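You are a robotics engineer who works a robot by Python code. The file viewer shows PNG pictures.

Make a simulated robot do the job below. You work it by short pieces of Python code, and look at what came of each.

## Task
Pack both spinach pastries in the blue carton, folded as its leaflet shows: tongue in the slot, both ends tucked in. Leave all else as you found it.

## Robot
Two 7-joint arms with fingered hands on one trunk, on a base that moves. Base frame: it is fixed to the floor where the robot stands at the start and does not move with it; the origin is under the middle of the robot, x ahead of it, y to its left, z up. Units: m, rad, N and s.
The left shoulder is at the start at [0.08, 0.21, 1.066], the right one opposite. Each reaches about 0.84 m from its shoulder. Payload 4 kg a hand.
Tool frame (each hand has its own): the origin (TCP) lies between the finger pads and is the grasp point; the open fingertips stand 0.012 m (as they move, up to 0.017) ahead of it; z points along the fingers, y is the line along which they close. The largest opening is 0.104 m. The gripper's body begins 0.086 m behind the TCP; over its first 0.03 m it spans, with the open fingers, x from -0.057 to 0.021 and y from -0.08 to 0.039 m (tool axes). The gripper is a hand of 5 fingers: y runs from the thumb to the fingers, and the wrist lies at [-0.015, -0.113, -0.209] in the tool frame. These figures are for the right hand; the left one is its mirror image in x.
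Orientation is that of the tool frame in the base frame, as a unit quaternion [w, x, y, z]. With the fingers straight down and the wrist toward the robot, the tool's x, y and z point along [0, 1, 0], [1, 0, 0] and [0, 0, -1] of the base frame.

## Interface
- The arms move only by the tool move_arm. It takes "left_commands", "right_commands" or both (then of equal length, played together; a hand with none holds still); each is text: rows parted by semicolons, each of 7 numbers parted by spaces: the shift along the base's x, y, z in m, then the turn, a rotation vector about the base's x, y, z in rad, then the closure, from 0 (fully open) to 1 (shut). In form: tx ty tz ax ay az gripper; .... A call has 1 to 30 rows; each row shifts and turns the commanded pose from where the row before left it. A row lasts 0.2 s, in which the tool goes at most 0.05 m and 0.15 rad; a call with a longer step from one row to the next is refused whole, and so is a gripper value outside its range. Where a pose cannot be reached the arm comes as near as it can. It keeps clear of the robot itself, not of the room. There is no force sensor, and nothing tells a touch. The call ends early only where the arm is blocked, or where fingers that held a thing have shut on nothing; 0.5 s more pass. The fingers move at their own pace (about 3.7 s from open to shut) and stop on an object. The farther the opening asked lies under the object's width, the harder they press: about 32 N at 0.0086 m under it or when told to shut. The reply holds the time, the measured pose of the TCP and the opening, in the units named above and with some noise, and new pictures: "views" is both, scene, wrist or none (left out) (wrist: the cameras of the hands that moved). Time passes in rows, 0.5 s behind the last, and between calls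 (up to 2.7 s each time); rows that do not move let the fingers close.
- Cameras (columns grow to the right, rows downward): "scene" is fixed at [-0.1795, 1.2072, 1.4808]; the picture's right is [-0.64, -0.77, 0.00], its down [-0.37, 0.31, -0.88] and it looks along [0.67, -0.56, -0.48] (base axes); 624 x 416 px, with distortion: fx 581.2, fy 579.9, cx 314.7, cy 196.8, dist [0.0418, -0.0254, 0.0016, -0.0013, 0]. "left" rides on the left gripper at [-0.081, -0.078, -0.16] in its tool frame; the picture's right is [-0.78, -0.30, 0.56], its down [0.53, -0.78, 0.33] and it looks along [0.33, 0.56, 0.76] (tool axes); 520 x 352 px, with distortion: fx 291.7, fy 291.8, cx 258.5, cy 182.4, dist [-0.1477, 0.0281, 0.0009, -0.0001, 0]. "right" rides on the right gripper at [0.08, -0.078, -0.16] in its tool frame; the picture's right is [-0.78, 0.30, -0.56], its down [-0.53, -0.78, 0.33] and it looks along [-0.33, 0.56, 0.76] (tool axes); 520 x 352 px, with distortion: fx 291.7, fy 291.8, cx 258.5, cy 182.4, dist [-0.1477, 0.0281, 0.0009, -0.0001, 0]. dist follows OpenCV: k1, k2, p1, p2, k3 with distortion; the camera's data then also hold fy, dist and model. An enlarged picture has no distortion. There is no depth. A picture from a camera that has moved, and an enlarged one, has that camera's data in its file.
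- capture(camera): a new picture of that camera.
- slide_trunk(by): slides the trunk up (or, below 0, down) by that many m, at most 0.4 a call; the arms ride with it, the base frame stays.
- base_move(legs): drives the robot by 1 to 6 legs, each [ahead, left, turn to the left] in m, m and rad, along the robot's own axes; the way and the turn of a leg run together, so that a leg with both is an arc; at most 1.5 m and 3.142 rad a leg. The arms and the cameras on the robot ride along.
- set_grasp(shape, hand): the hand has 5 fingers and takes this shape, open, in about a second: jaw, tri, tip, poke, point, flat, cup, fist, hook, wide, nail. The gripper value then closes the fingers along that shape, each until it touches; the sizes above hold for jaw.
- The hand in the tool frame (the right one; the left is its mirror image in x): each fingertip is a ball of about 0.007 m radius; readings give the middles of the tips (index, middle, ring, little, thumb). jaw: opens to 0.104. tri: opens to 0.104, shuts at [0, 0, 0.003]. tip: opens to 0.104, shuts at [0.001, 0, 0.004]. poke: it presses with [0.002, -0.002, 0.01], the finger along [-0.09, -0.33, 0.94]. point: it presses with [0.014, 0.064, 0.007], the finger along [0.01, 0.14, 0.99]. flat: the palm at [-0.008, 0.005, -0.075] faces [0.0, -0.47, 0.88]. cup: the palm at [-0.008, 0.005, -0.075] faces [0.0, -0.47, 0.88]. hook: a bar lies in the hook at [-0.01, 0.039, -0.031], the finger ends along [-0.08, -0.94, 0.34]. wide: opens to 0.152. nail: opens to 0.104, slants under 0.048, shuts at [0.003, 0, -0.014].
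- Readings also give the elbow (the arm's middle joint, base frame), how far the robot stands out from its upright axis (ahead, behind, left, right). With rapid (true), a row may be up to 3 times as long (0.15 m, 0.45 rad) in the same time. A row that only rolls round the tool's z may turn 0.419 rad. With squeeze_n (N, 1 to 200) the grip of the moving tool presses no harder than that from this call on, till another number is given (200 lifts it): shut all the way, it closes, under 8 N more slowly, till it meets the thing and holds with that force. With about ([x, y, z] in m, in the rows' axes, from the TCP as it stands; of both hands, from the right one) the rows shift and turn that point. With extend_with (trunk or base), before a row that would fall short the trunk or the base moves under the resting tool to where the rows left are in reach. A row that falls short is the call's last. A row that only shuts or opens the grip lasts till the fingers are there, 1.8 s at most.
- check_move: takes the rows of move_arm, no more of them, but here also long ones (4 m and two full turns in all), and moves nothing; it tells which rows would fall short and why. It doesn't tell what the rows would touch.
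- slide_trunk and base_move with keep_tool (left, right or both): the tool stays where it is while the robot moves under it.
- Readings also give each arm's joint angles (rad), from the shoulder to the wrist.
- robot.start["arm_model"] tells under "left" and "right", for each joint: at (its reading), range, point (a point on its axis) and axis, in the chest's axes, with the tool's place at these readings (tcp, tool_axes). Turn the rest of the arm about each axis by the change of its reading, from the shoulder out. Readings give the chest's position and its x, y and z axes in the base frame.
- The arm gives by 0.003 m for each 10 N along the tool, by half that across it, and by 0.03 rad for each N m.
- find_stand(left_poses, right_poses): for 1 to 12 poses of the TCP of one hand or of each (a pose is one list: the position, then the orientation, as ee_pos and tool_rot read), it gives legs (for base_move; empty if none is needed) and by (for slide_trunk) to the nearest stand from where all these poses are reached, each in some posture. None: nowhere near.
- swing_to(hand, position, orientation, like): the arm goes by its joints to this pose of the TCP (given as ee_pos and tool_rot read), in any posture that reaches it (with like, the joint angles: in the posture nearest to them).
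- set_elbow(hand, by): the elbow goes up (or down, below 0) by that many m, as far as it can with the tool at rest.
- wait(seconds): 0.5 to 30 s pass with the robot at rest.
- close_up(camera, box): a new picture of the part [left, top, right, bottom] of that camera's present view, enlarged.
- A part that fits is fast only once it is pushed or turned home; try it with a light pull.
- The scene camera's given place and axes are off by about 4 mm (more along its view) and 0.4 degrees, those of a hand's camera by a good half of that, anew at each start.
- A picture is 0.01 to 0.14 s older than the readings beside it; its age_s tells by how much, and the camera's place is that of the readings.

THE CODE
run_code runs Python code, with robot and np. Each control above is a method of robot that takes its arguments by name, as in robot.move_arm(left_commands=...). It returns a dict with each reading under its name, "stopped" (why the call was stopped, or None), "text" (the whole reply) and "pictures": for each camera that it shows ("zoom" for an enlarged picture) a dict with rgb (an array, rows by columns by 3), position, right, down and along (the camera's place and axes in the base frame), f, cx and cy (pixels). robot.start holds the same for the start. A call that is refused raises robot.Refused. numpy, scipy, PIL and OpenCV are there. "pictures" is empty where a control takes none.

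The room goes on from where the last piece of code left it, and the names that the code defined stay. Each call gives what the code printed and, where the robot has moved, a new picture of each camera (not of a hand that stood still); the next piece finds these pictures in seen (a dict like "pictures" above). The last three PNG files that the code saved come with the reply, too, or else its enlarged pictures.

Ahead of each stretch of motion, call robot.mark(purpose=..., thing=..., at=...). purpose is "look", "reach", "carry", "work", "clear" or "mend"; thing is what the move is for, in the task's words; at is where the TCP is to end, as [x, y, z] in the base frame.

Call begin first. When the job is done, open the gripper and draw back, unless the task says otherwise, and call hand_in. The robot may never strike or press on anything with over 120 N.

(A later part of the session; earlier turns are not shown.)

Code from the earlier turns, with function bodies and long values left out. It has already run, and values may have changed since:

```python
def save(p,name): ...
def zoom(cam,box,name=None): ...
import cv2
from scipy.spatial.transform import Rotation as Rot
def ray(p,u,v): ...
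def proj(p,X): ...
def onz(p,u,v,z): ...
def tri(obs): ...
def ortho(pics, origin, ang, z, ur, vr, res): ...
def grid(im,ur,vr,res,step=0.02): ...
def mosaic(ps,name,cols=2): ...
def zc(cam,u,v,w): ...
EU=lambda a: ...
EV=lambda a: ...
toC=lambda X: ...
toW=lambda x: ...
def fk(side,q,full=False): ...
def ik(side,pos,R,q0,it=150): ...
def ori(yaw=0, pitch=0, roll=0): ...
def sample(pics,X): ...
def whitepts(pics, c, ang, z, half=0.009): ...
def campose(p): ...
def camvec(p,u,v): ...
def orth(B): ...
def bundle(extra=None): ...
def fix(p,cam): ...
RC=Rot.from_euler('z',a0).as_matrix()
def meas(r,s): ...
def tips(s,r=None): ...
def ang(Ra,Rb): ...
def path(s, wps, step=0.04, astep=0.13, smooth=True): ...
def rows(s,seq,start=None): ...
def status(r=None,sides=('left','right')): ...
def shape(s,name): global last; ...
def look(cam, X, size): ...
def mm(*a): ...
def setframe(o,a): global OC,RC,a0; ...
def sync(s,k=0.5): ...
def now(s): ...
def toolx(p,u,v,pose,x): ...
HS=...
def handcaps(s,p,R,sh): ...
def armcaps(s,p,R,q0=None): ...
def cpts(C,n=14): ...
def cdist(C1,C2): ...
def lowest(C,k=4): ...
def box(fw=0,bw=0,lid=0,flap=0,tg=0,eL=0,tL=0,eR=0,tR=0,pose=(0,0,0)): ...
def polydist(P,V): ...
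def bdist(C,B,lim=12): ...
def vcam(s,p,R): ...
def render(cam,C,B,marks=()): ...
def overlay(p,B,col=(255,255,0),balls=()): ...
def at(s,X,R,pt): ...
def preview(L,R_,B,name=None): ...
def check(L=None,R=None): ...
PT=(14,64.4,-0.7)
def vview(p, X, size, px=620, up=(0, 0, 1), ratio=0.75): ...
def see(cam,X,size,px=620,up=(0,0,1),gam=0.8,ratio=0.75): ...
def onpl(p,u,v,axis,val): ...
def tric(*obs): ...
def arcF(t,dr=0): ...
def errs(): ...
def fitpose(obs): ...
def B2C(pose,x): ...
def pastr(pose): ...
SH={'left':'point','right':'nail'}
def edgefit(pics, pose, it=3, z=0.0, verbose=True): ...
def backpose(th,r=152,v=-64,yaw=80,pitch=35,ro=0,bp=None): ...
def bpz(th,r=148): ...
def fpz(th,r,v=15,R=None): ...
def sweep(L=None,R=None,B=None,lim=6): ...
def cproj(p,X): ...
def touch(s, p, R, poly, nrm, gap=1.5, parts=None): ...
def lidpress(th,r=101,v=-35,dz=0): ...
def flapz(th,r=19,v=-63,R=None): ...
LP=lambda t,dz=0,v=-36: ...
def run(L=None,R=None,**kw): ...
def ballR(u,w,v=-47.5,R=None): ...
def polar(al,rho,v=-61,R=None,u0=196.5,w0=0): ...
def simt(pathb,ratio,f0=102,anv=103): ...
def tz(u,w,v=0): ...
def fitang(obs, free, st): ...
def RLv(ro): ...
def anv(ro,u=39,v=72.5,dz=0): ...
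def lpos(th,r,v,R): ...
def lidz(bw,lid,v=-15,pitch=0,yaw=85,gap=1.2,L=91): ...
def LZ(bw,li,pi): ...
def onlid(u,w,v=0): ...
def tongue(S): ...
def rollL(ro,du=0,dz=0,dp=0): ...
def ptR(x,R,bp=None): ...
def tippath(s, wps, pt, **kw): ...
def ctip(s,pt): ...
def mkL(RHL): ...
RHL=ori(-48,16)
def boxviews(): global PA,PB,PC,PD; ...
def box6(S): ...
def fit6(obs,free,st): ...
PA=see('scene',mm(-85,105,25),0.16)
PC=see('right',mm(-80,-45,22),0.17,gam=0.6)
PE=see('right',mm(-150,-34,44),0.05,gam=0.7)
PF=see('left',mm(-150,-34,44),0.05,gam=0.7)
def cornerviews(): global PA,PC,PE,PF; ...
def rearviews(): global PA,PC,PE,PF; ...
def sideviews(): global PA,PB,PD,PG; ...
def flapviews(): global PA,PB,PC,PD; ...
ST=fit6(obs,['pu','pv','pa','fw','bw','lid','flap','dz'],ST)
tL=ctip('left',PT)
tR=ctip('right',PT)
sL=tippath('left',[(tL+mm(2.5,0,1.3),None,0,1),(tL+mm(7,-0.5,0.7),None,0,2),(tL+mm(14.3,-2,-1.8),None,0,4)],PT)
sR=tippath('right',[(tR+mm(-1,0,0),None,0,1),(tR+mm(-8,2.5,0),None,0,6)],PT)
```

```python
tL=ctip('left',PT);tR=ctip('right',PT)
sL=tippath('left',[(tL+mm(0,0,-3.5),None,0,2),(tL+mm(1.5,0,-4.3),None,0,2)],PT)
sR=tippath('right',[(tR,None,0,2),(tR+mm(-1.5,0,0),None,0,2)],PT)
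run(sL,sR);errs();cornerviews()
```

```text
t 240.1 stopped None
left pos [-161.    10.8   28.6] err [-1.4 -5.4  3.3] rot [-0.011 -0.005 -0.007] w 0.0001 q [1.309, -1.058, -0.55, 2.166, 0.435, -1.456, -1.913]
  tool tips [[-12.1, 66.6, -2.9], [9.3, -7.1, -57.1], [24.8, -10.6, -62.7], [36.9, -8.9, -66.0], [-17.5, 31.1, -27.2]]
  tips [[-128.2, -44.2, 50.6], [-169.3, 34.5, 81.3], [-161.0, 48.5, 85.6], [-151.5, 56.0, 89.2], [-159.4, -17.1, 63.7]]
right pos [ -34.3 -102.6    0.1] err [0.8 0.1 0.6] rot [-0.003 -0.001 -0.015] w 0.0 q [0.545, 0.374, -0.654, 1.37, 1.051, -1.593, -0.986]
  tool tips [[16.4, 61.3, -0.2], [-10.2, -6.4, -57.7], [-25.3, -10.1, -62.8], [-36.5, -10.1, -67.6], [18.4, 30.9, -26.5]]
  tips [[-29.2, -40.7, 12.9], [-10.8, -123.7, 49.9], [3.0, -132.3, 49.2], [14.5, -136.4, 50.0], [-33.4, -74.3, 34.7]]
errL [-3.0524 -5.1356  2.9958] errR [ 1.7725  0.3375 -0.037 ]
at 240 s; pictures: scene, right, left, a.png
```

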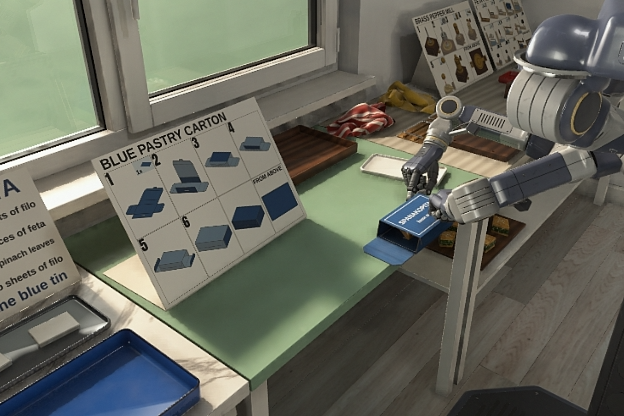

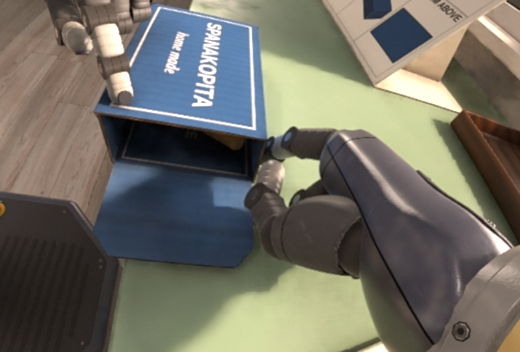

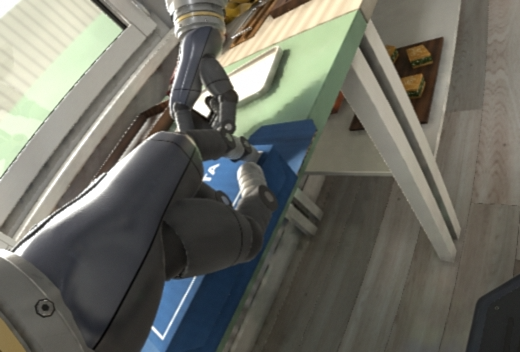

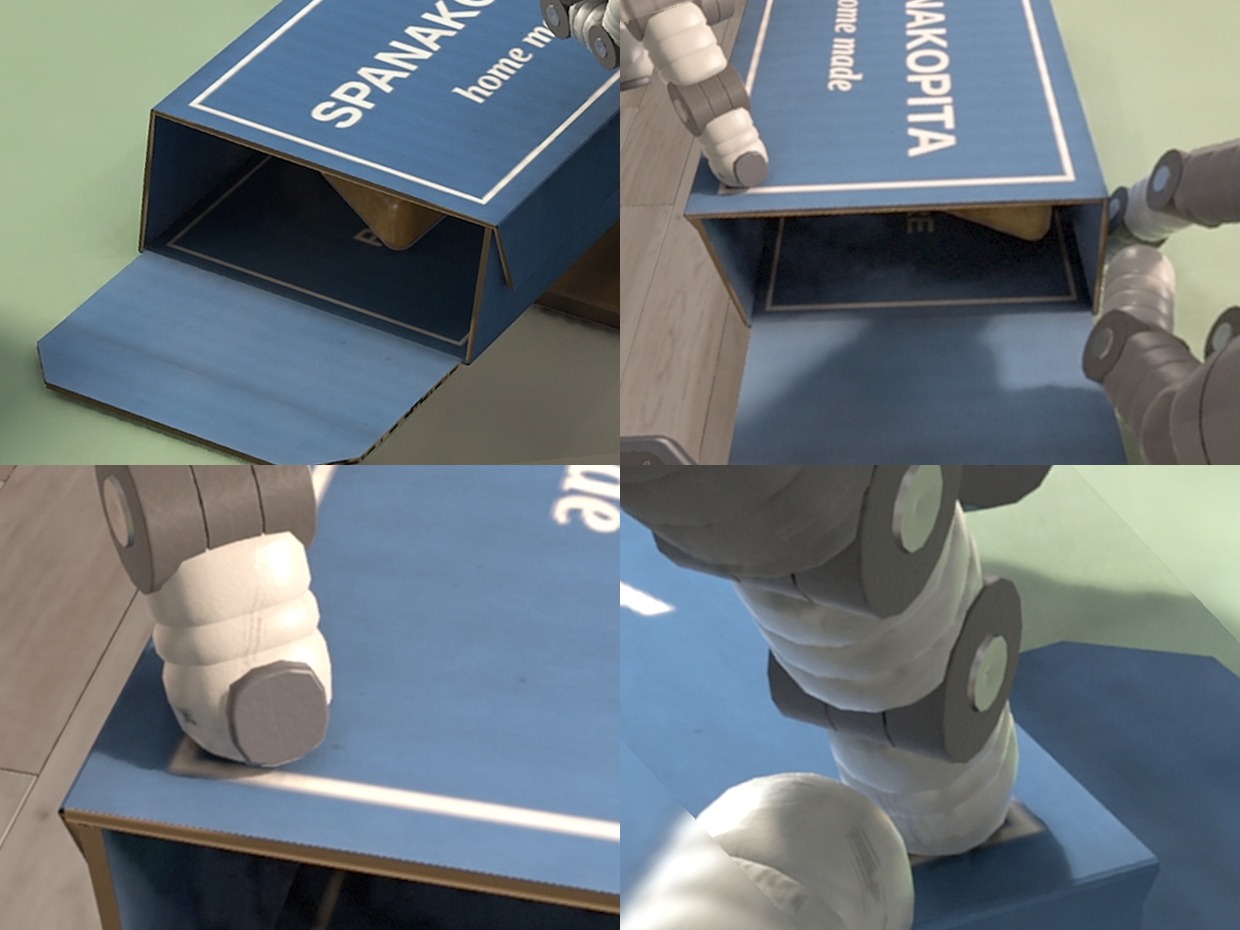

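```python
tL=ctip('left',PT);tR=ctip('right',PT);print(tL*1000,tR*1000)
sL=tippath('left',[(tL+mm(-1,0,3),None,0,1),(tL+mm(-2,0,15),None,0,2),(mm(-148,-38,58),None,0,2),(mm(-155,-38,47),None,0,2)],PT)
sR=tippath('right',[(mm(-17,-41,12.6),None,0,2)],PT)
run(sL,sR);errs();cornerviews()
for x in (PE,PF): print(np.round(RC.T@x['along'],2))
```

```text
[-128.724   -38.9573   43.8   ] [-27.6851 -38.494   12.6   ]
t 241.9 stopped None
left pos [-187.7   13.2   28.4] err [-1.8 -4.  -0.1] rot [0.003 0.003 0.004] w 0.0001 q [1.318, -1.148, -0.442, 2.213, 0.461, -1.464, -2.028]
  tool tips [[-14.2, 62.7, 0.6], [9.3, -7.1, -57.1], [24.8, -10.6, -62.7], [36.9, -8.9, -66.0], [-17.5, 31.1, -27.2]]
  tips [[-157.6, -41.1, 44.9], [-195.9, 36.1, 81.5], [-187.7, 50.1, 85.9], [-178.2, 57.7, 89.5], [-185.6, -15.2, 63.1]]
right pos [ -25.8 -105.1   -0.2] err [-1.4  0.1  0.3] rot [-0.002  0.    -0.001] w 0.0 q [0.527, 0.412, -0.649, 1.323, 1.073, -1.592, -1.002]
  tool tips [[13.8, 62.5, -0.7], [-10.2, -6.4, -57.7], [-25.3, -10.1, -62.8], [-36.5, -10.1, -67.6], [18.4, 30.9, -26.5]]
  tips [[-18.7, -42.7, 12.4], [-2.0, -125.9, 49.6], [12.0, -134.3, 48.9], [23.5, -138.2, 49.6], [-25.3, -76.8, 34.4]]
errL [-3.0725 -5.7735  0.3463] errR [-0.7828  0.1483 -0.1693]
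[-0.37  0.72 -0.59]
[ 0.76 -0.39 -0.51]
at 242 s; pictures: scene, right, left, a.png
```

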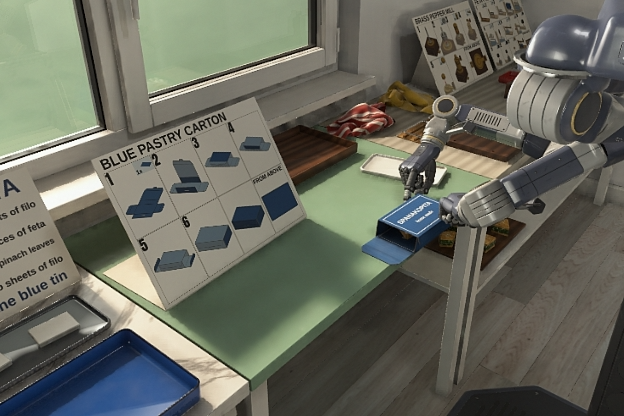

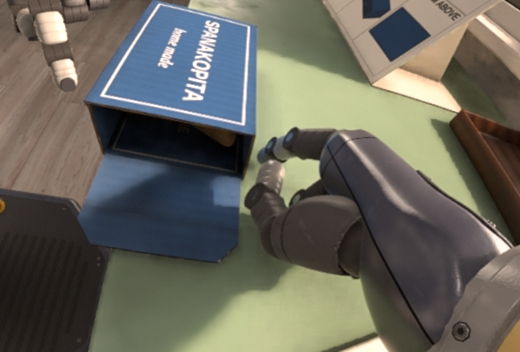

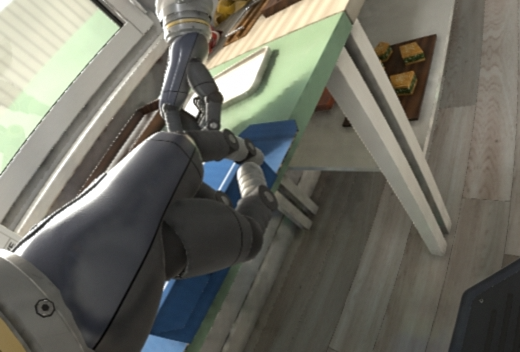

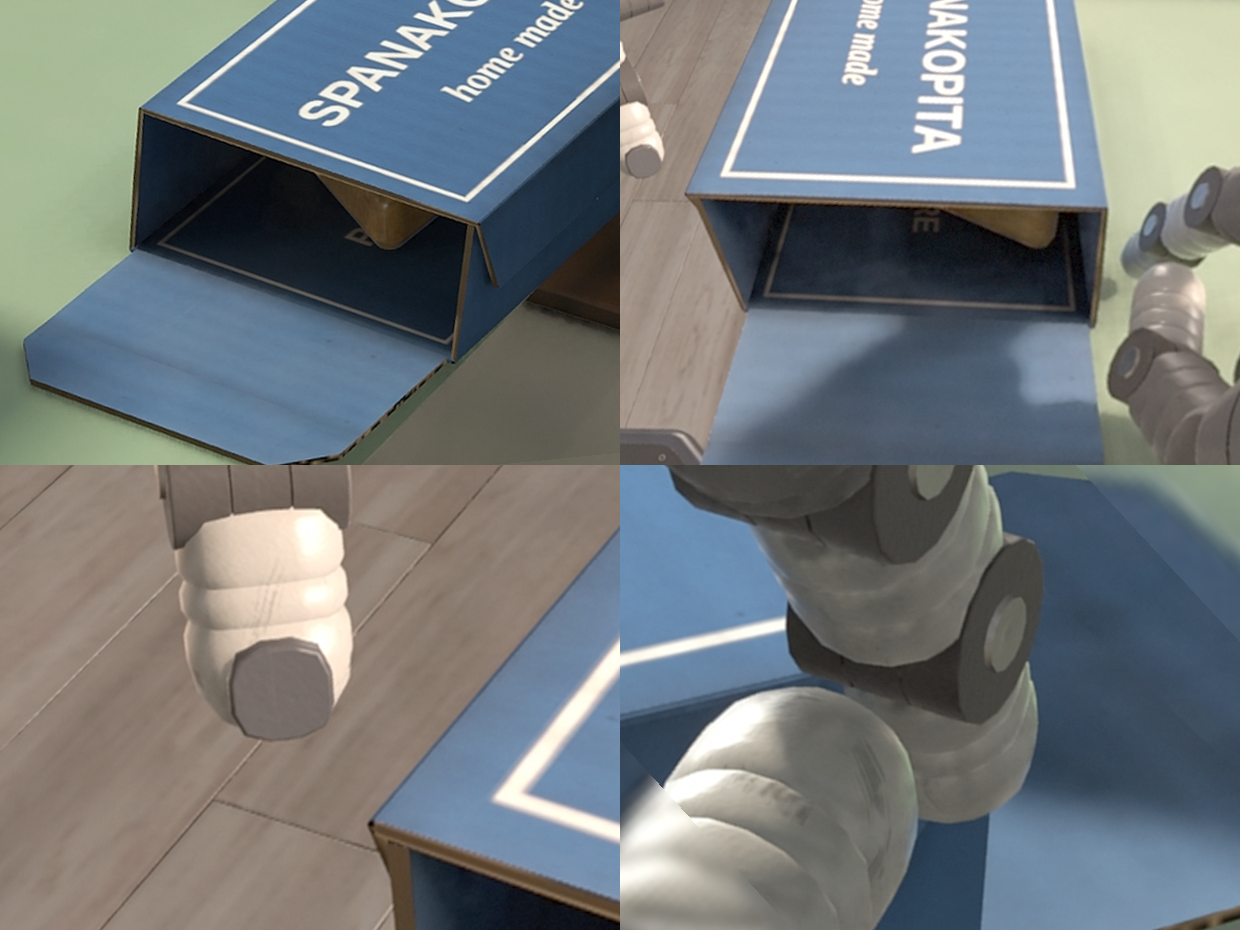

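```python
def reledge(X,*views):
    A=[];b=[]
    for p,ball,e0,e1 in views:
        o,d=ray(p,*ball);P=o+d*((toW(X)-o)@d)/(d@d);n=np.cross(ray(p,*e0)[1],ray(p,*e1)[1]);n/=np.linalg.norm(n)
        A.append(RC.T@n);b.append((P-o)@n)
    t=np.cross(*A);A.append(t/np.linalg.norm(t));b.append(0);print('edge dir',np.round(A[2],3));return np.round(np.linalg.solve(A,b)*1000,1)
print(reledge(tips('left')[0],(PE,(268,650-465),(372,825-465),(620,530-465)),(PF,(950-620,735-465),(2,717-465),(210,675-465))))
obs=[(PA,'bw',3,135,248),(PA,'bw',2,144,112),(PA,'lid',2,477,226),(PA,'flap',2,494,287),(PA,'fw',2,467,225),(PA,'fw',3,451,359),(PA,'tL',3,31,379),(PA,'tL',4,24,340),(PA,'tL',1,340,454),
(PC,'bw',1,1102-620,212),(PC,'bw',0,1091-620,322),(PE,'lid',1,380,835-465),(PC,'fw',0,749-620,309),(PE,'fw',1,409,847-465)]
ST=fit6(obs,['pu','pv','pa','dz','fw','bw','lid','flap'],ST);ST.pop('dz');BP=ST['pose'];tongue(ST)
```

```text
edge dir [0.046 0.999 0.026]
[-16.6   0.7   2.7]
{'pu': -80.1, 'pv': 22.9, 'pa': -2.1, 'dz': -0.8, 'fw': 84.5, 'bw': 95.9, 'lid': 85.2, 'flap': 93.0} res mm [-0.8, 0.2, -0.1, -1.1, 0.4, 0.0, -0.0, 0.1, 0.3, -0.9, 0.0, 0.1, -0.2, 1.0, -0.2, 0.8, -0.4, 0.8, 0.3, -1.4, 0.8, 1.8, -0.6, -0.1, -0.9, 0.4, 0.0, -0.4]
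flap crease [-56.7 -79.7  43.2] tip along wall 14.5 inside by 7.0
at 242 s; pictures: none, as the robot has not moved
```

```python
sL=tippath('left',[(mm(-146,-38,46.2),None,0,2),(mm(-139.5,-38,46.2),None,0,2),(mm(-129.5,-39,46.0),None,0,5)],PT)
sR=tippath('right',[(mm(-18,-41,12),None,0,4),(mm(-25,-39.5,12),None,0,5)],PT)
run(sL,sR);errs();cornerviews()
```

```text
t 244.2 stopped None
left pos [-165.    11.8   28.8] err [-4.6 -4.5  1.3] rot [-0.004  0.001 -0.011] w 0.0001 q [1.307, -1.061, -0.552, 2.171, 0.419, -1.454, -1.911]
  tool tips [[-15.4, 61.0, 1.3], [9.3, -7.1, -57.1], [24.8, -10.6, -62.7], [36.9, -8.9, -66.0], [-17.5, 31.1, -27.2]]
  tips [[-137.6, -42.6, 44.6], [-172.9, 35.1, 81.7], [-164.5, 49.0, 86.0], [-154.9, 56.5, 89.6], [-163.3, -16.5, 63.7]]
right pos [ -29.9 -104.4   -0.9] err [ 2.6 -0.8  0.2] rot [ 0.001  0.001 -0.018] w 0.0961 q [0.539, 0.386, -0.649, 1.354, 1.058, -1.59, -0.991]
  tool tips [[10.4, 64.4, -0.9], [-10.2, -6.4, -57.7], [-25.3, -10.1, -62.8], [-36.5, -10.1, -67.6], [18.4, 30.9, -26.5]]
  tips [[-18.0, -41.4, 11.2], [-6.4, -125.8, 48.8], [7.5, -134.5, 48.0], [18.9, -138.5, 48.7], [-28.8, -76.3, 33.8]]
errL [-4.4662 -5.1459  1.1864] errR [ 2.4745 -0.5878 -0.7103]
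at 244 s; pictures: scene, right, left, a.png
```

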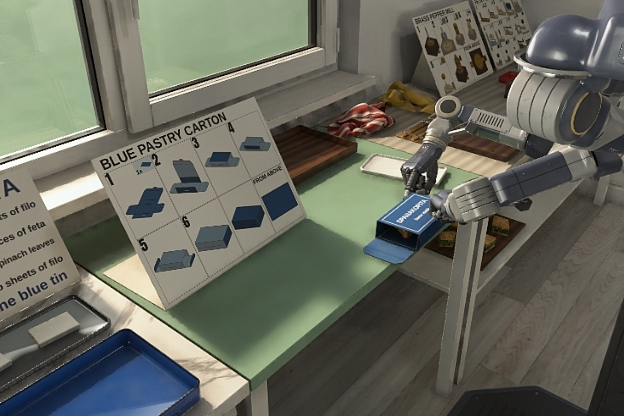

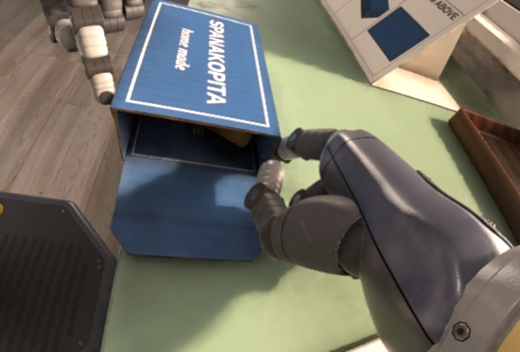

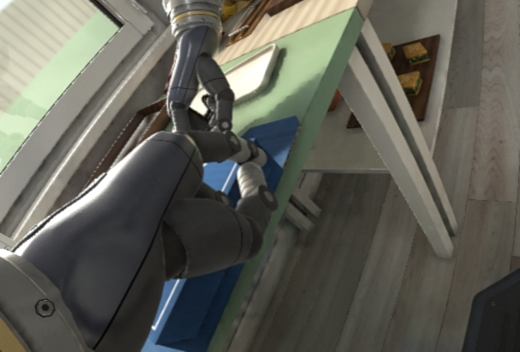

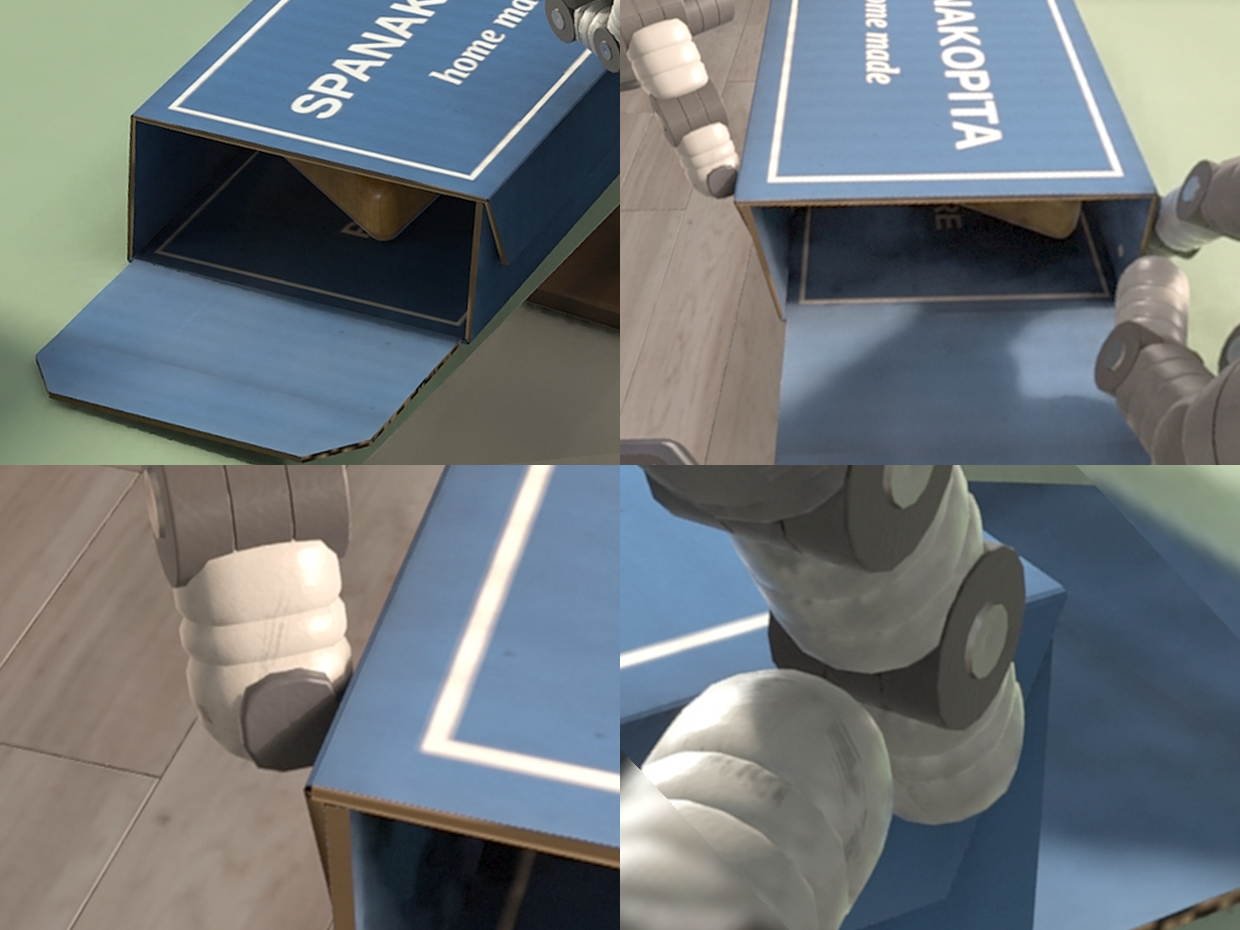

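```python
RHL2=Rot.from_euler('y',30,degrees=True).as_matrix()@RHL
tL=ctip('left',PT)
sL=tippath('left',[(tL+mm(-0.5,0.5,-2),RHL2,0,5),(tL+mm(-1,1.5,-6),RHL2,0,2)],PT)
Bq=box(**dict(ST,pose=(-74,22,2.5)))
print(bdist(handcaps('left',at('left',mm(-137.5,-42,41),RHL2,PT),RHL2,'point')[:9],Bq,20))
ok=check(sL+[(sL[-1][0]+mm(12,0,0),RHL2,0)],None)
if ok:
    run(sL,None);errs();cornerviews();status(None,['right'])
```

```text
{'fw': (9.0, 'l_lit1'), 'lid': (6.5, 'l_lit0'), 'flap': (9.8, 'l_lit1')}
every row is in reach
t 246.1 stopped None
left pos [-169.7   13.8   42.3] err [-3.3 -4.   2.8] rot [-0.013 -0.002 -0.027] w 0.0962 q [1.518, -0.848, -1.052, 2.077, -0.077, -1.826, -1.258]
  tool tips [[-14.0, 59.5, 0.8], [9.3, -7.1, -57.1], [24.8, -10.6, -62.7], [36.9, -8.9, -66.0], [-17.5, 31.1, -27.2]]
  tips [[-139.1, -39.1, 42.6], [-149.8, 36.9, 92.0], [-140.1, 50.7, 91.5], [-129.9, 57.9, 89.9], [-151.5, -14.7, 71.8]]
errL [-4.6823 -4.5836  3.0385] errR [ 4.2913 -1.0472  0.8419]
t 246.1 stopped None
right pos [ -28.8 -104.4   -0.5] err [ 3.6 -0.7  0.6] rot [-0.001 -0.002 -0.028] w 0.0961 q [0.541, 0.384, -0.648, 1.353, 1.054, -1.583, -0.988]
  tool tips [[14.3, 62.7, -0.4], [-10.2, -6.4, -57.7], [-25.3, -10.1, -62.8], [-36.5, -10.1, -67.6], [18.4, 30.9, -26.5]]
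  tips [[-20.6, -41.9, 12.1], [-5.7, -125.9, 49.3], [8.1, -134.7, 48.6], [19.5, -138.9, 49.4], [-27.6, -76.2, 34.1]]
at 247 s; pictures: scene, right, left, a.png
```

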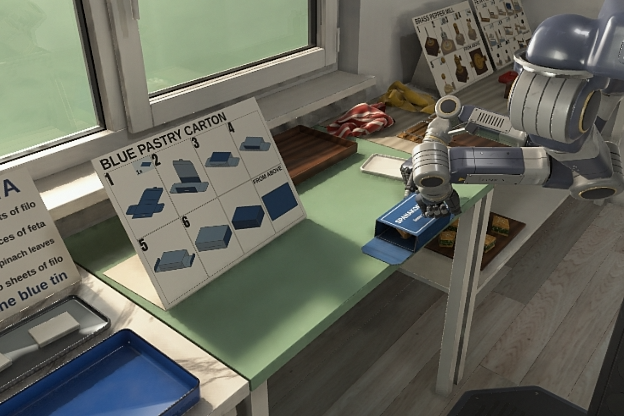

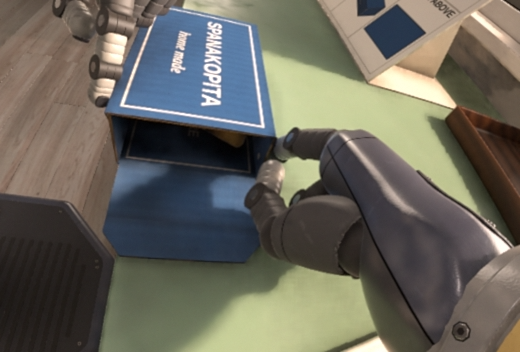

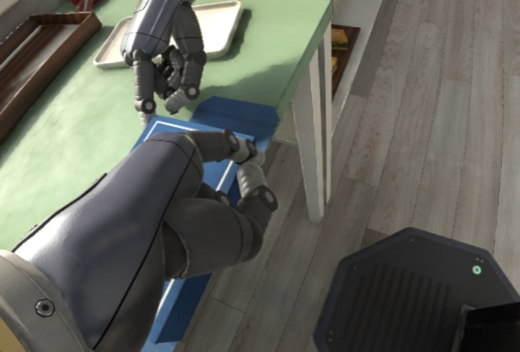

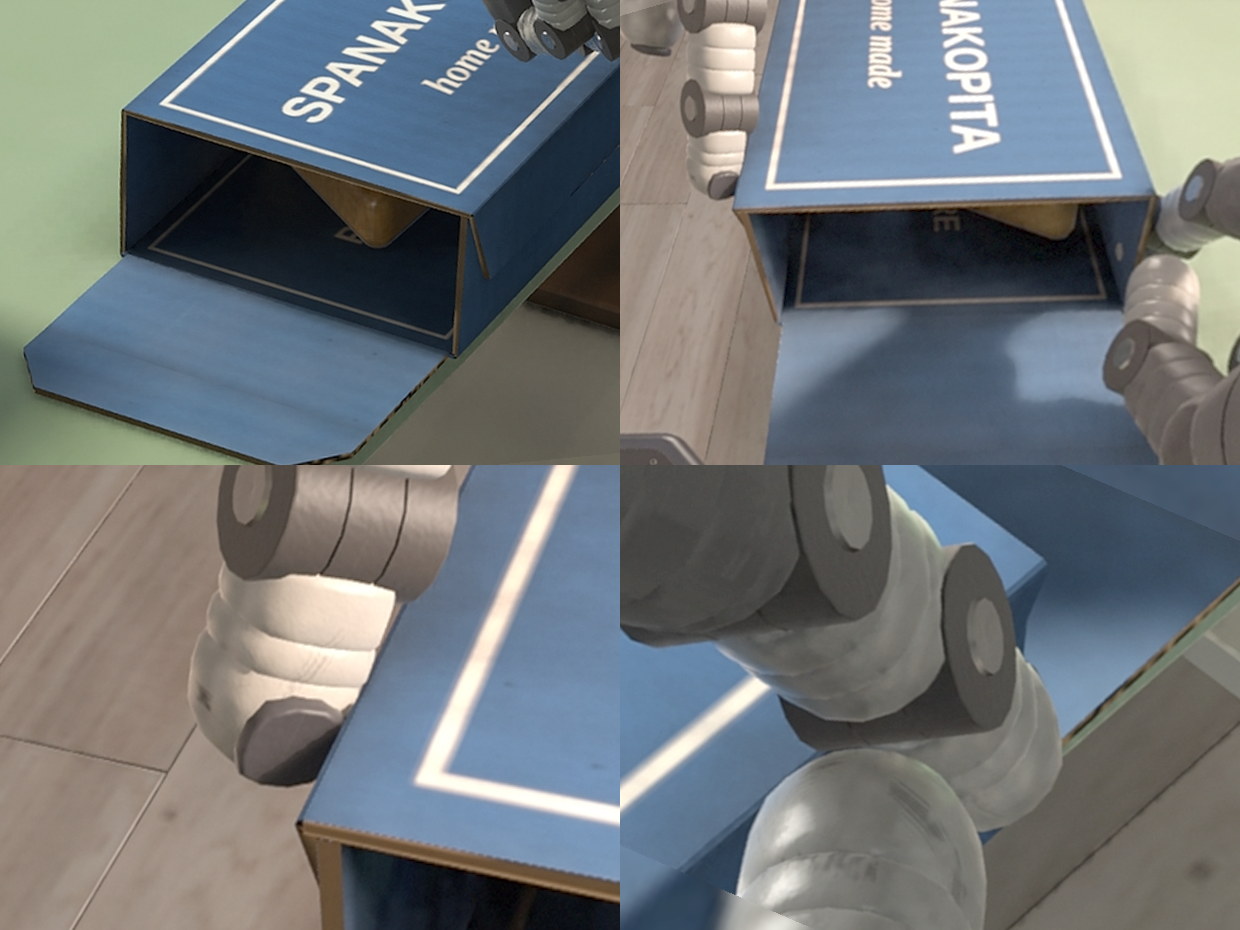

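```python
obs=[(PA,'bw',3,126,254),(PA,'bw',2,126,114),(PA,'lid',2,470,217),(PA,'flap',2,486,278),(PA,'fw',2,461,216),(PA,'fw',3,452,355),(PA,'tL',3,34,387),(PA,'tL',4,24,349),(PA,'tL',1,353,451),
(PC,'bw',1,1152-620,199),(PE,'lid',1,308,836-465),(PC,'fw',0,782-620,322),(PE,'fw',1,341,846-465)]
S6=fit6(obs,['pu','pv','pa','tv','dz','fw','bw','lid','flap'],ST)
```

```text
{'pu': -74.5, 'pv': 22.7, 'pa': 1.0, 'tv': 0.2, 'dz': -1.3, 'fw': 87.5, 'bw': 93.0, 'lid': 88.2, 'flap': 92.4} res mm [-0.9, 0.0, 0.2, -1.1, 0.4, -0.1, 0.0, -0.1, 0.1, -0.9, 0.1, -0.3, 0.1, 1.1, -0.1, 0.8, -0.8, 1.0, 0.5, -0.3, -0.5, 0.2, -0.5, 0.8, -0.1, -0.3]
at 247 s; pictures: none, as the robot has not moved
```

```python
def walllean(S,cam='scene',sg=1,name='a.png'):
    B=box6(S);ims=[];po=S['pose'];Rz=Rot.from_euler('z',po[2],degrees=True).as_matrix()
    for k in ('bw','fw'):
        V=B[k][[3,2] if sg>0 else [0,1]];p=see(cam,V.mean(0),0.07,gam=0.8);im=p['rgb'].astype(float)
        sc=np.clip(im[...,0]-np.maximum(im[...,1],im[...,2])-3,0,None);uv=cproj(p,V);pts=[]
        for f in np.linspace(0.1,0.85,40):
            x,y=uv[0]+(uv[1]-uv[0])*f;y=int(round(y));xs=np.arange(int(x)-28,int(x)+29);w=sc[y-2:y+3,xs].sum(0)
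            if k=='fw' and f>0.55: continue
            if w.sum()>50: pts.append(((w*xs).sum()/w.sum(),y))
        P=[]
        for x,y in pts:
            o,d=ray(p,x,y);o=Rz.T@(toC(o)-mm(po[0],po[1],0));d=Rz.T@RC.T@d;P.append((o+d*(sg*0.0797-o[1])/d[1])*1000);cv2.circle(p['rgb'],(int(x),int(y)),1,(255,0,0),-1)
        P=np.array(P);c=np.polyfit(P[:,2],P[:,0],1);print(k,'forward lean deg',round(-np.degrees(np.arctan(c[0])),2),'mid-board u at foot',round(c[1],1),'at 42',round(np.polyval(c,42),1),len(P));ims.append(p)
    mosaic(ims,name,2)
walllean(S6)
```

```text
bw forward lean deg 1.91 mid-board u at foot 49.6 at 42 48.2 40
fw forward lean deg 3.25 mid-board u at foot -50.0 at 42 -52.4 24
at 247 s; pictures: a.png
```

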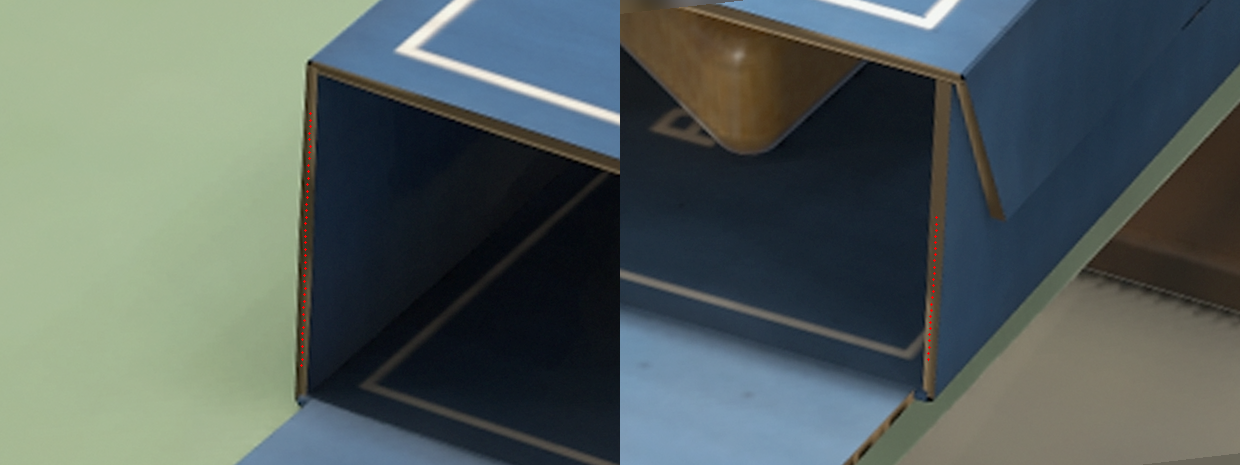

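```python
tL=ctip('left',PT)
run(tippath('left',[(tL+mm(1.3,0,0),None,0,2)],PT),None);cornerviews();walllean(S6,name='b.png')
```

```text
t 247.2 stopped None
left pos [-169.9   13.8   41.5] err [-4.8 -3.9  2. ] rot [-0.013 -0.002 -0.027] w 0.0962 q [1.518, -0.846, -1.052, 2.075, -0.077, -1.824, -1.258]
  tool tips [[-14.5, 62.6, 0.1], [9.3, -7.1, -57.1], [24.8, -10.6, -62.7], [36.9, -8.9, -66.0], [-17.5, 31.1, -27.2]]
  tips [[-137.3, -41.5, 42.4], [-150.0, 36.9, 91.2], [-140.3, 50.7, 90.7], [-130.1, 58.0, 89.1], [-151.7, -14.7, 71.0]]
bw forward lean deg 1.9 mid-board u at foot 49.2 at 42 47.8 40
fw forward lean deg 3.2 mid-board u at foot -50.4 at 42 -52.8 24
at 247 s; pictures: scene, left, a.png, b.png
```

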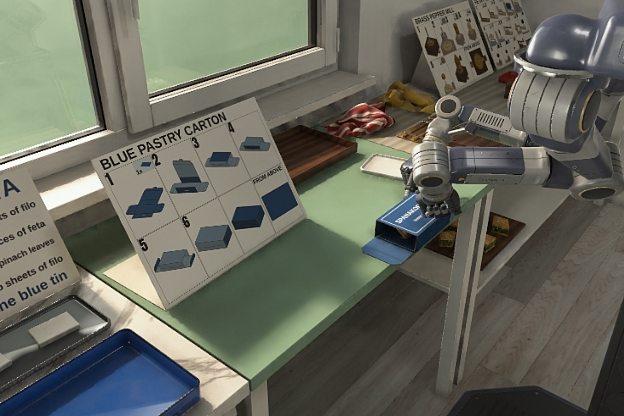

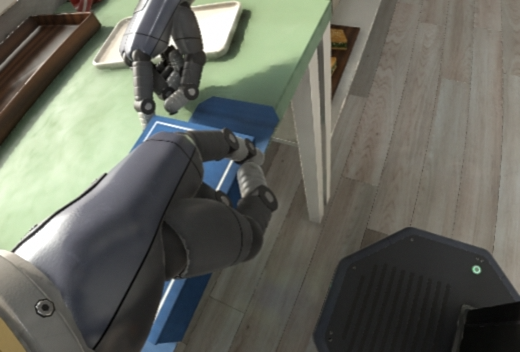

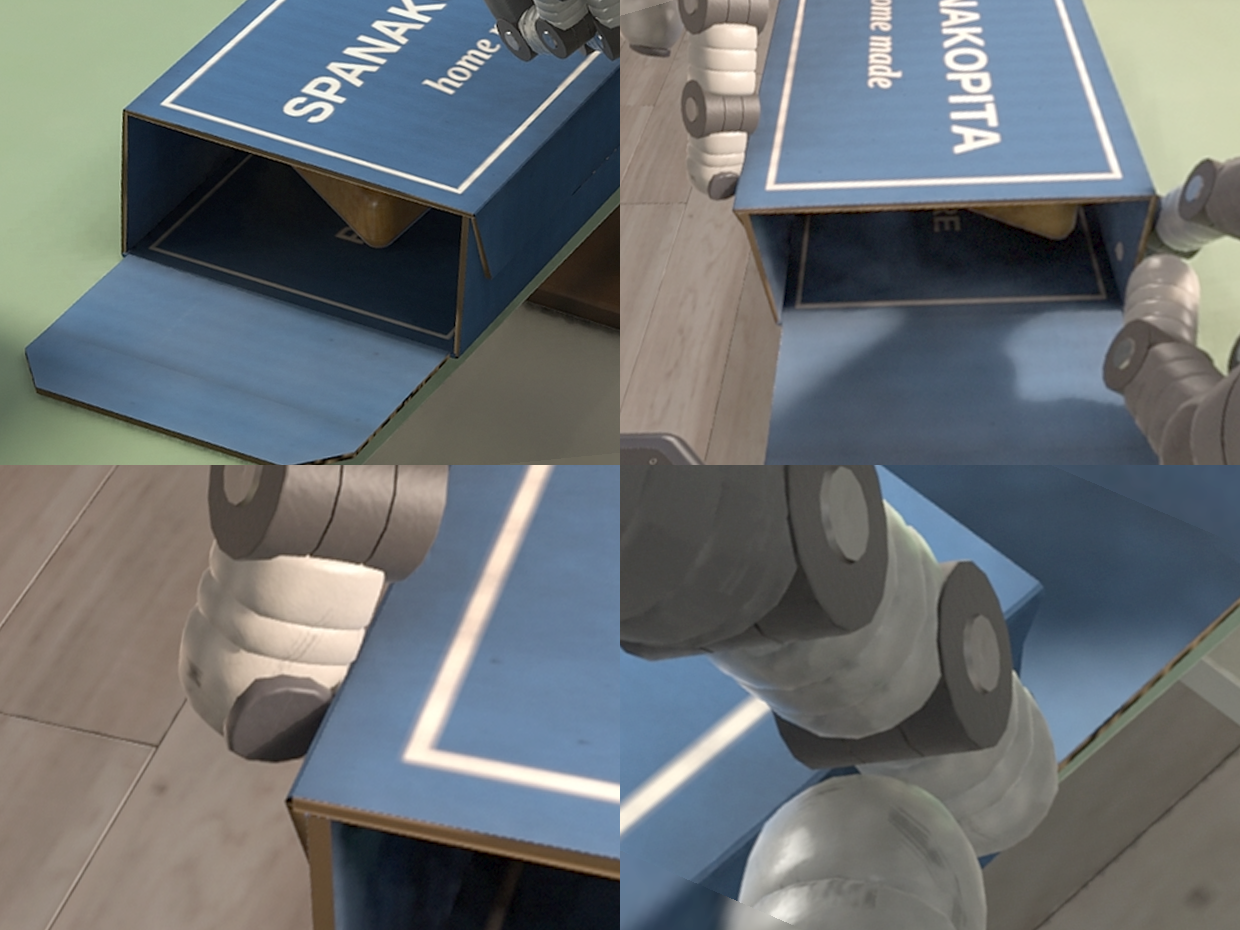

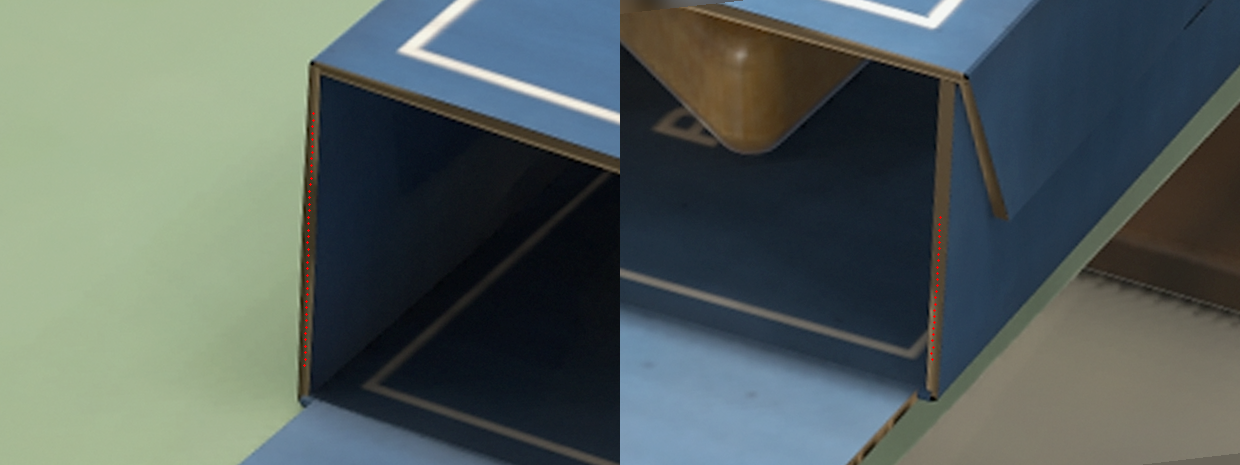

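```python
tL=ctip('left',PT)
run(tippath('left',[(tL+mm(1.5,0,0),None,0,2)],PT),None);walllean(S6,name='b.png');status(None,['right'])
```

```text
t 248.1 stopped None
left pos [-169.4   13.9   41.7] err [-5.7 -3.8  2.2] rot [-0.01  -0.001 -0.032] w 0.0 q [1.522, -0.843, -1.059, 2.073, -0.08, -1.829, -1.258]
  tool tips [[-14.2, 62.8, 0.5], [9.3, -7.1, -57.1], [24.8, -10.6, -62.7], [36.9, -8.9, -66.0], [-17.5, 31.1, -27.2]]
  tips [[-136.8, -41.6, 41.9], [-149.3, 36.8, 91.5], [-139.6, 50.5, 91.0], [-129.3, 57.7, 89.4], [-151.3, -14.7, 71.1]]
bw forward lean deg 1.37 mid-board u at foot 48.9 at 42 47.9 40
fw forward lean deg 2.61 mid-board u at foot -50.8 at 42 -52.8 24
t 248.1 stopped None
right pos [ -27.7 -105.    -0.5] err [ 4.7 -1.4  0.6] rot [-0.001 -0.    -0.03 ] w 0.0002 q [0.541, 0.384, -0.648, 1.353, 1.054, -1.581, -0.986]
  tool tips [[14.3, 62.7, -0.4], [-10.2, -6.4, -57.7], [-25.3, -10.1, -62.8], [-36.5, -10.1, -67.6], [18.4, 30.9, -26.5]]
  tips [[-19.3, -42.5, 12.1], [-4.5, -126.6, 49.3], [9.2, -135.4, 48.5], [20.6, -139.6, 49.3], [-26.4, -76.8, 34.1]]
at 248 s; pictures: scene, left, b.png
```

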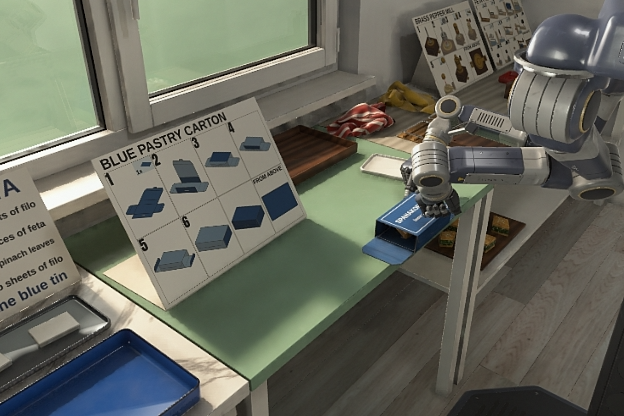

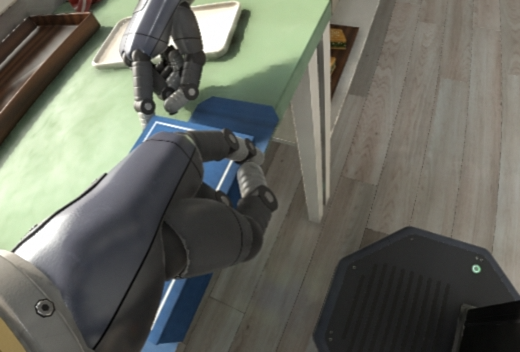

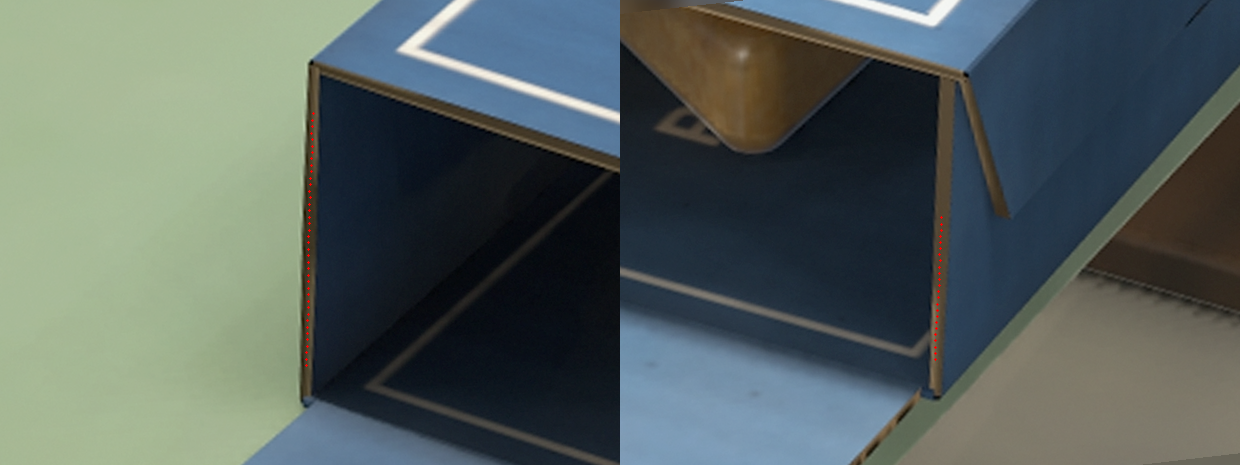

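```python
tL=ctip('left',PT)
run(tippath('left',[(tL+mm(1.3,0,-0.7),None,0,2)],PT),None);walllean(S6,name='b.png');status(None,['right'])
```

```text
t 248.6 stopped None
left pos [-168.7   14.2   41.1] err [-6.4 -3.5  2.3] rot [-0.01  -0.001 -0.032] w 0.0958 q [1.525, -0.843, -1.063, 2.07, -0.079, -1.829, -1.258]
  tool tips [[-14.2, 62.8, 0.5], [9.3, -7.1, -57.1], [24.8, -10.6, -62.7], [36.9, -8.9, -66.0], [-17.5, 31.1, -27.2]]
  tips [[-136.2, -41.3, 41.3], [-148.7, 37.1, 90.9], [-138.9, 50.8, 90.4], [-128.6, 58.0, 88.8], [-150.6, -14.5, 70.5]]
bw forward lean deg 0.98 mid-board u at foot 49.0 at 42 48.2 40
fw forward lean deg 2.3 mid-board u at foot -50.8 at 42 -52.5 24
t 248.6 stopped None
right pos [ -27.7 -105.    -0.4] err [ 4.7 -1.4  0.7] rot [-0.001 -0.    -0.03 ] w 0.0002 q [0.541, 0.384, -0.648, 1.353, 1.054, -1.581, -0.986]
  tool tips [[14.3, 62.7, -0.4], [-10.2, -6.4, -57.7], [-25.3, -10.1, -62.8], [-36.5, -10.1, -67.6], [18.4, 30.9, -26.5]]
  tips [[-19.3, -42.5, 12.2], [-4.5, -126.6, 49.4], [9.2, -135.4, 48.6], [20.6, -139.6, 49.4], [-26.4, -76.8, 34.2]]
at 249 s; pictures: scene, left, b.png
```

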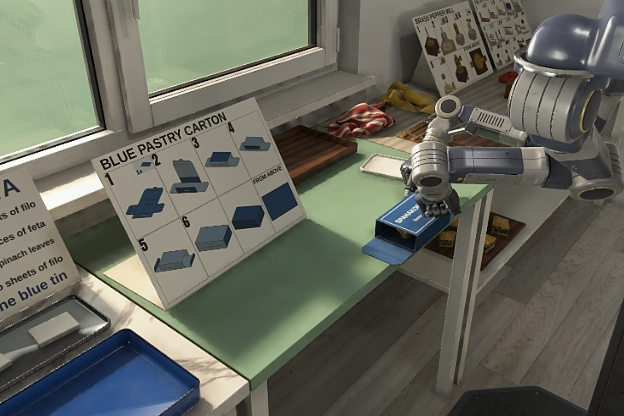

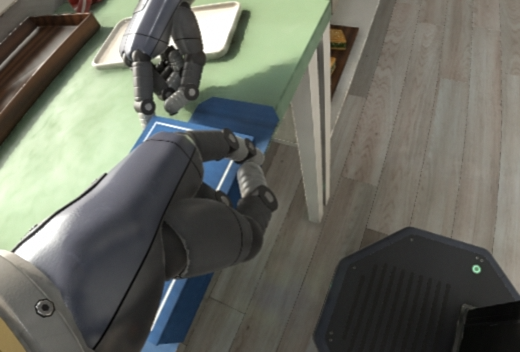

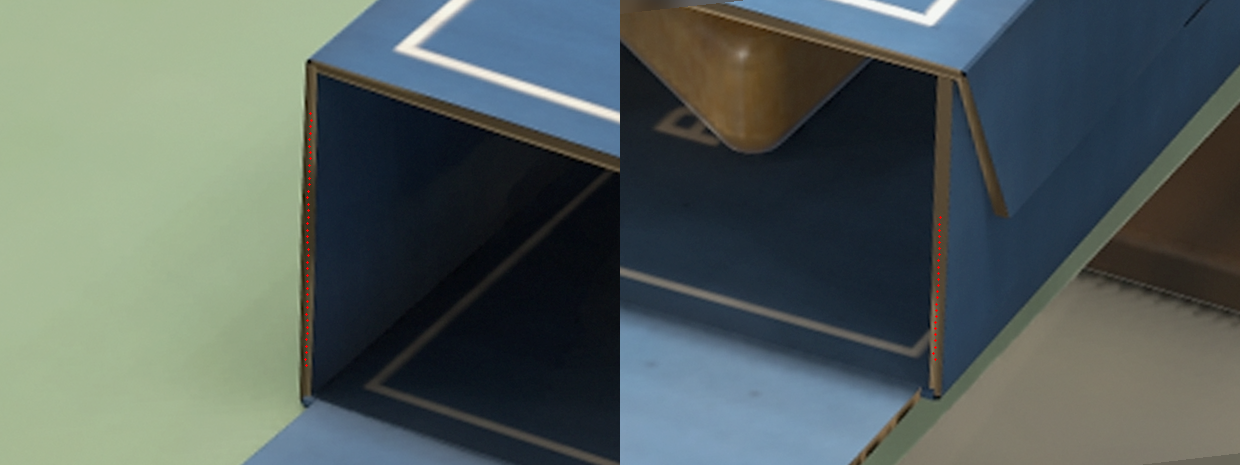

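```python
tL=ctip('left',PT)
run(tippath('left',[(tL+mm(1.6,0,0),None,0,2)],PT),None);walllean(S6,name='b.png');status(None,['right'])
```

```text
t 249.2 stopped None
left pos [-166.5   12.6   42.8] err [-5.7 -5.2  4. ] rot [-0.014 -0.004 -0.033] w 0.0958 q [1.532, -0.84, -1.07, 2.065, -0.077, -1.831, -1.255]
  tool tips [[-13.7, 61.7, -0.4], [9.3, -7.1, -57.1], [24.8, -10.6, -62.7], [36.9, -8.9, -66.0], [-17.5, 31.1, -27.2]]
  tips [[-134.1, -41.7, 44.1], [-146.6, 35.6, 92.5], [-136.8, 49.3, 92.1], [-126.5, 56.5, 90.4], [-148.5, -16.0, 72.4]]
bw forward lean deg -1.3 mid-board u at foot 49.0 at 42 50.0 40
fw forward lean deg -0.07 mid-board u at foot -50.8 at 42 -50.7 24
t 249.2 stopped None
right pos [ -27.3 -105.    -0.5] err [ 5.1 -1.3  0.6] rot [-0.001  0.    -0.032] w 0.0002 q [0.541, 0.384, -0.646, 1.353, 1.052, -1.58, -0.984]
  tool tips [[14.3, 62.7, -0.4], [-10.2, -6.4, -57.7], [-25.3, -10.1, -62.8], [-36.5, -10.1, -67.6], [18.4, 30.9, -26.5]]
  tips [[-18.8, -42.5, 12.1], [-4.2, -126.6, 49.3], [9.6, -135.4, 48.5], [21.0, -139.7, 49.3], [-25.9, -76.8, 34.1]]
at 249 s; pictures: scene, b.png
```

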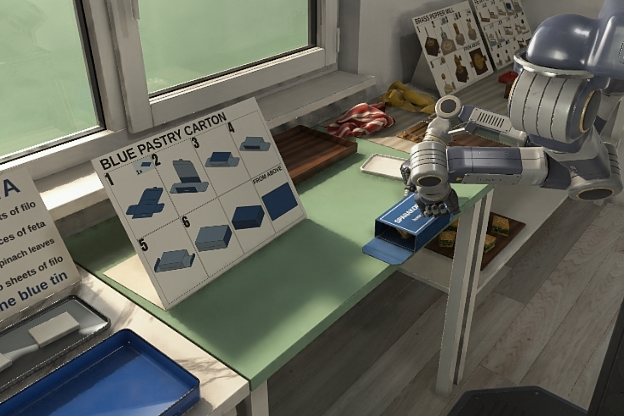

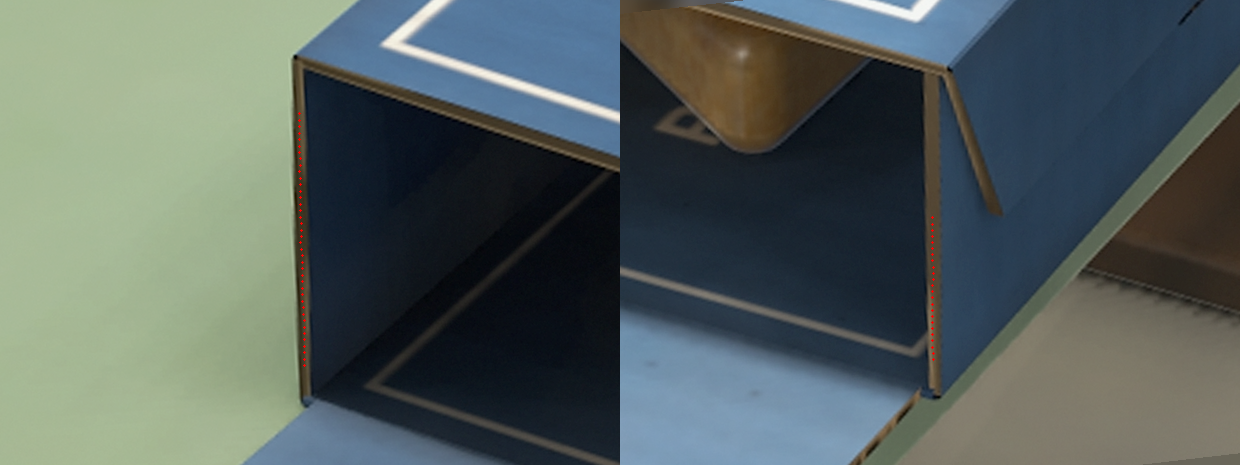

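```python
print(HS.keys(), SH)
status()
from PIL import Image
a=robot.capture(camera='scene')['pictures']['scene']['rgb'];Image.fromarray(a).resize((1248,832)).save('b.png')
l=robot.capture(camera='left')['pictures']['left']['rgb'];r=robot.capture(camera='right')['pictures']['right']['rgb']
Image.fromarray(np.hstack([l,r])).resize((1560,528)).save('c.png')
```

```text
dict_keys(['poke', 'point', 'nail0', 'nail', 'tip']) {'left': 'point', 'right': 'point'}
t 249.2 stopped None
left pos [-166.5   12.6   42.8] err [-5.7 -5.2  4. ] rot [-0.014 -0.004 -0.033] w 0.0958 q [1.532, -0.84, -1.07, 2.065, -0.077, -1.831, -1.255]
  tool tips [[-13.7, 61.7, -0.4], [9.3, -7.1, -57.1], [24.8, -10.6, -62.7], [36.9, -8.9, -66.0], [-17.5, 31.1, -27.2]]
  tips [[-134.1, -41.7, 44.1], [-146.6, 35.6, 92.5], [-136.8, 49.3, 92.1], [-126.5, 56.5, 90.4], [-148.5, -16.0, 72.4]]
right pos [ -27.3 -105.    -0.5] err [ 5.1 -1.3  0.6] rot [-0.001  0.    -0.032] w 0.0002 q [0.541, 0.384, -0.646, 1.353, 1.052, -1.58, -0.984]
  tool tips [[14.3, 62.7, -0.4], [-10.2, -6.4, -57.7], [-25.3, -10.1, -62.8], [-36.5, -10.1, -67.6], [18.4, 30.9, -26.5]]
  tips [[-18.8, -42.5, 12.1], [-4.2, -126.6, 49.3], [9.6, -135.4, 48.5], [21.0, -139.7, 49.3], [-25.9, -76.8, 34.1]]
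at 249 s; pictures: b.png, c.png
```

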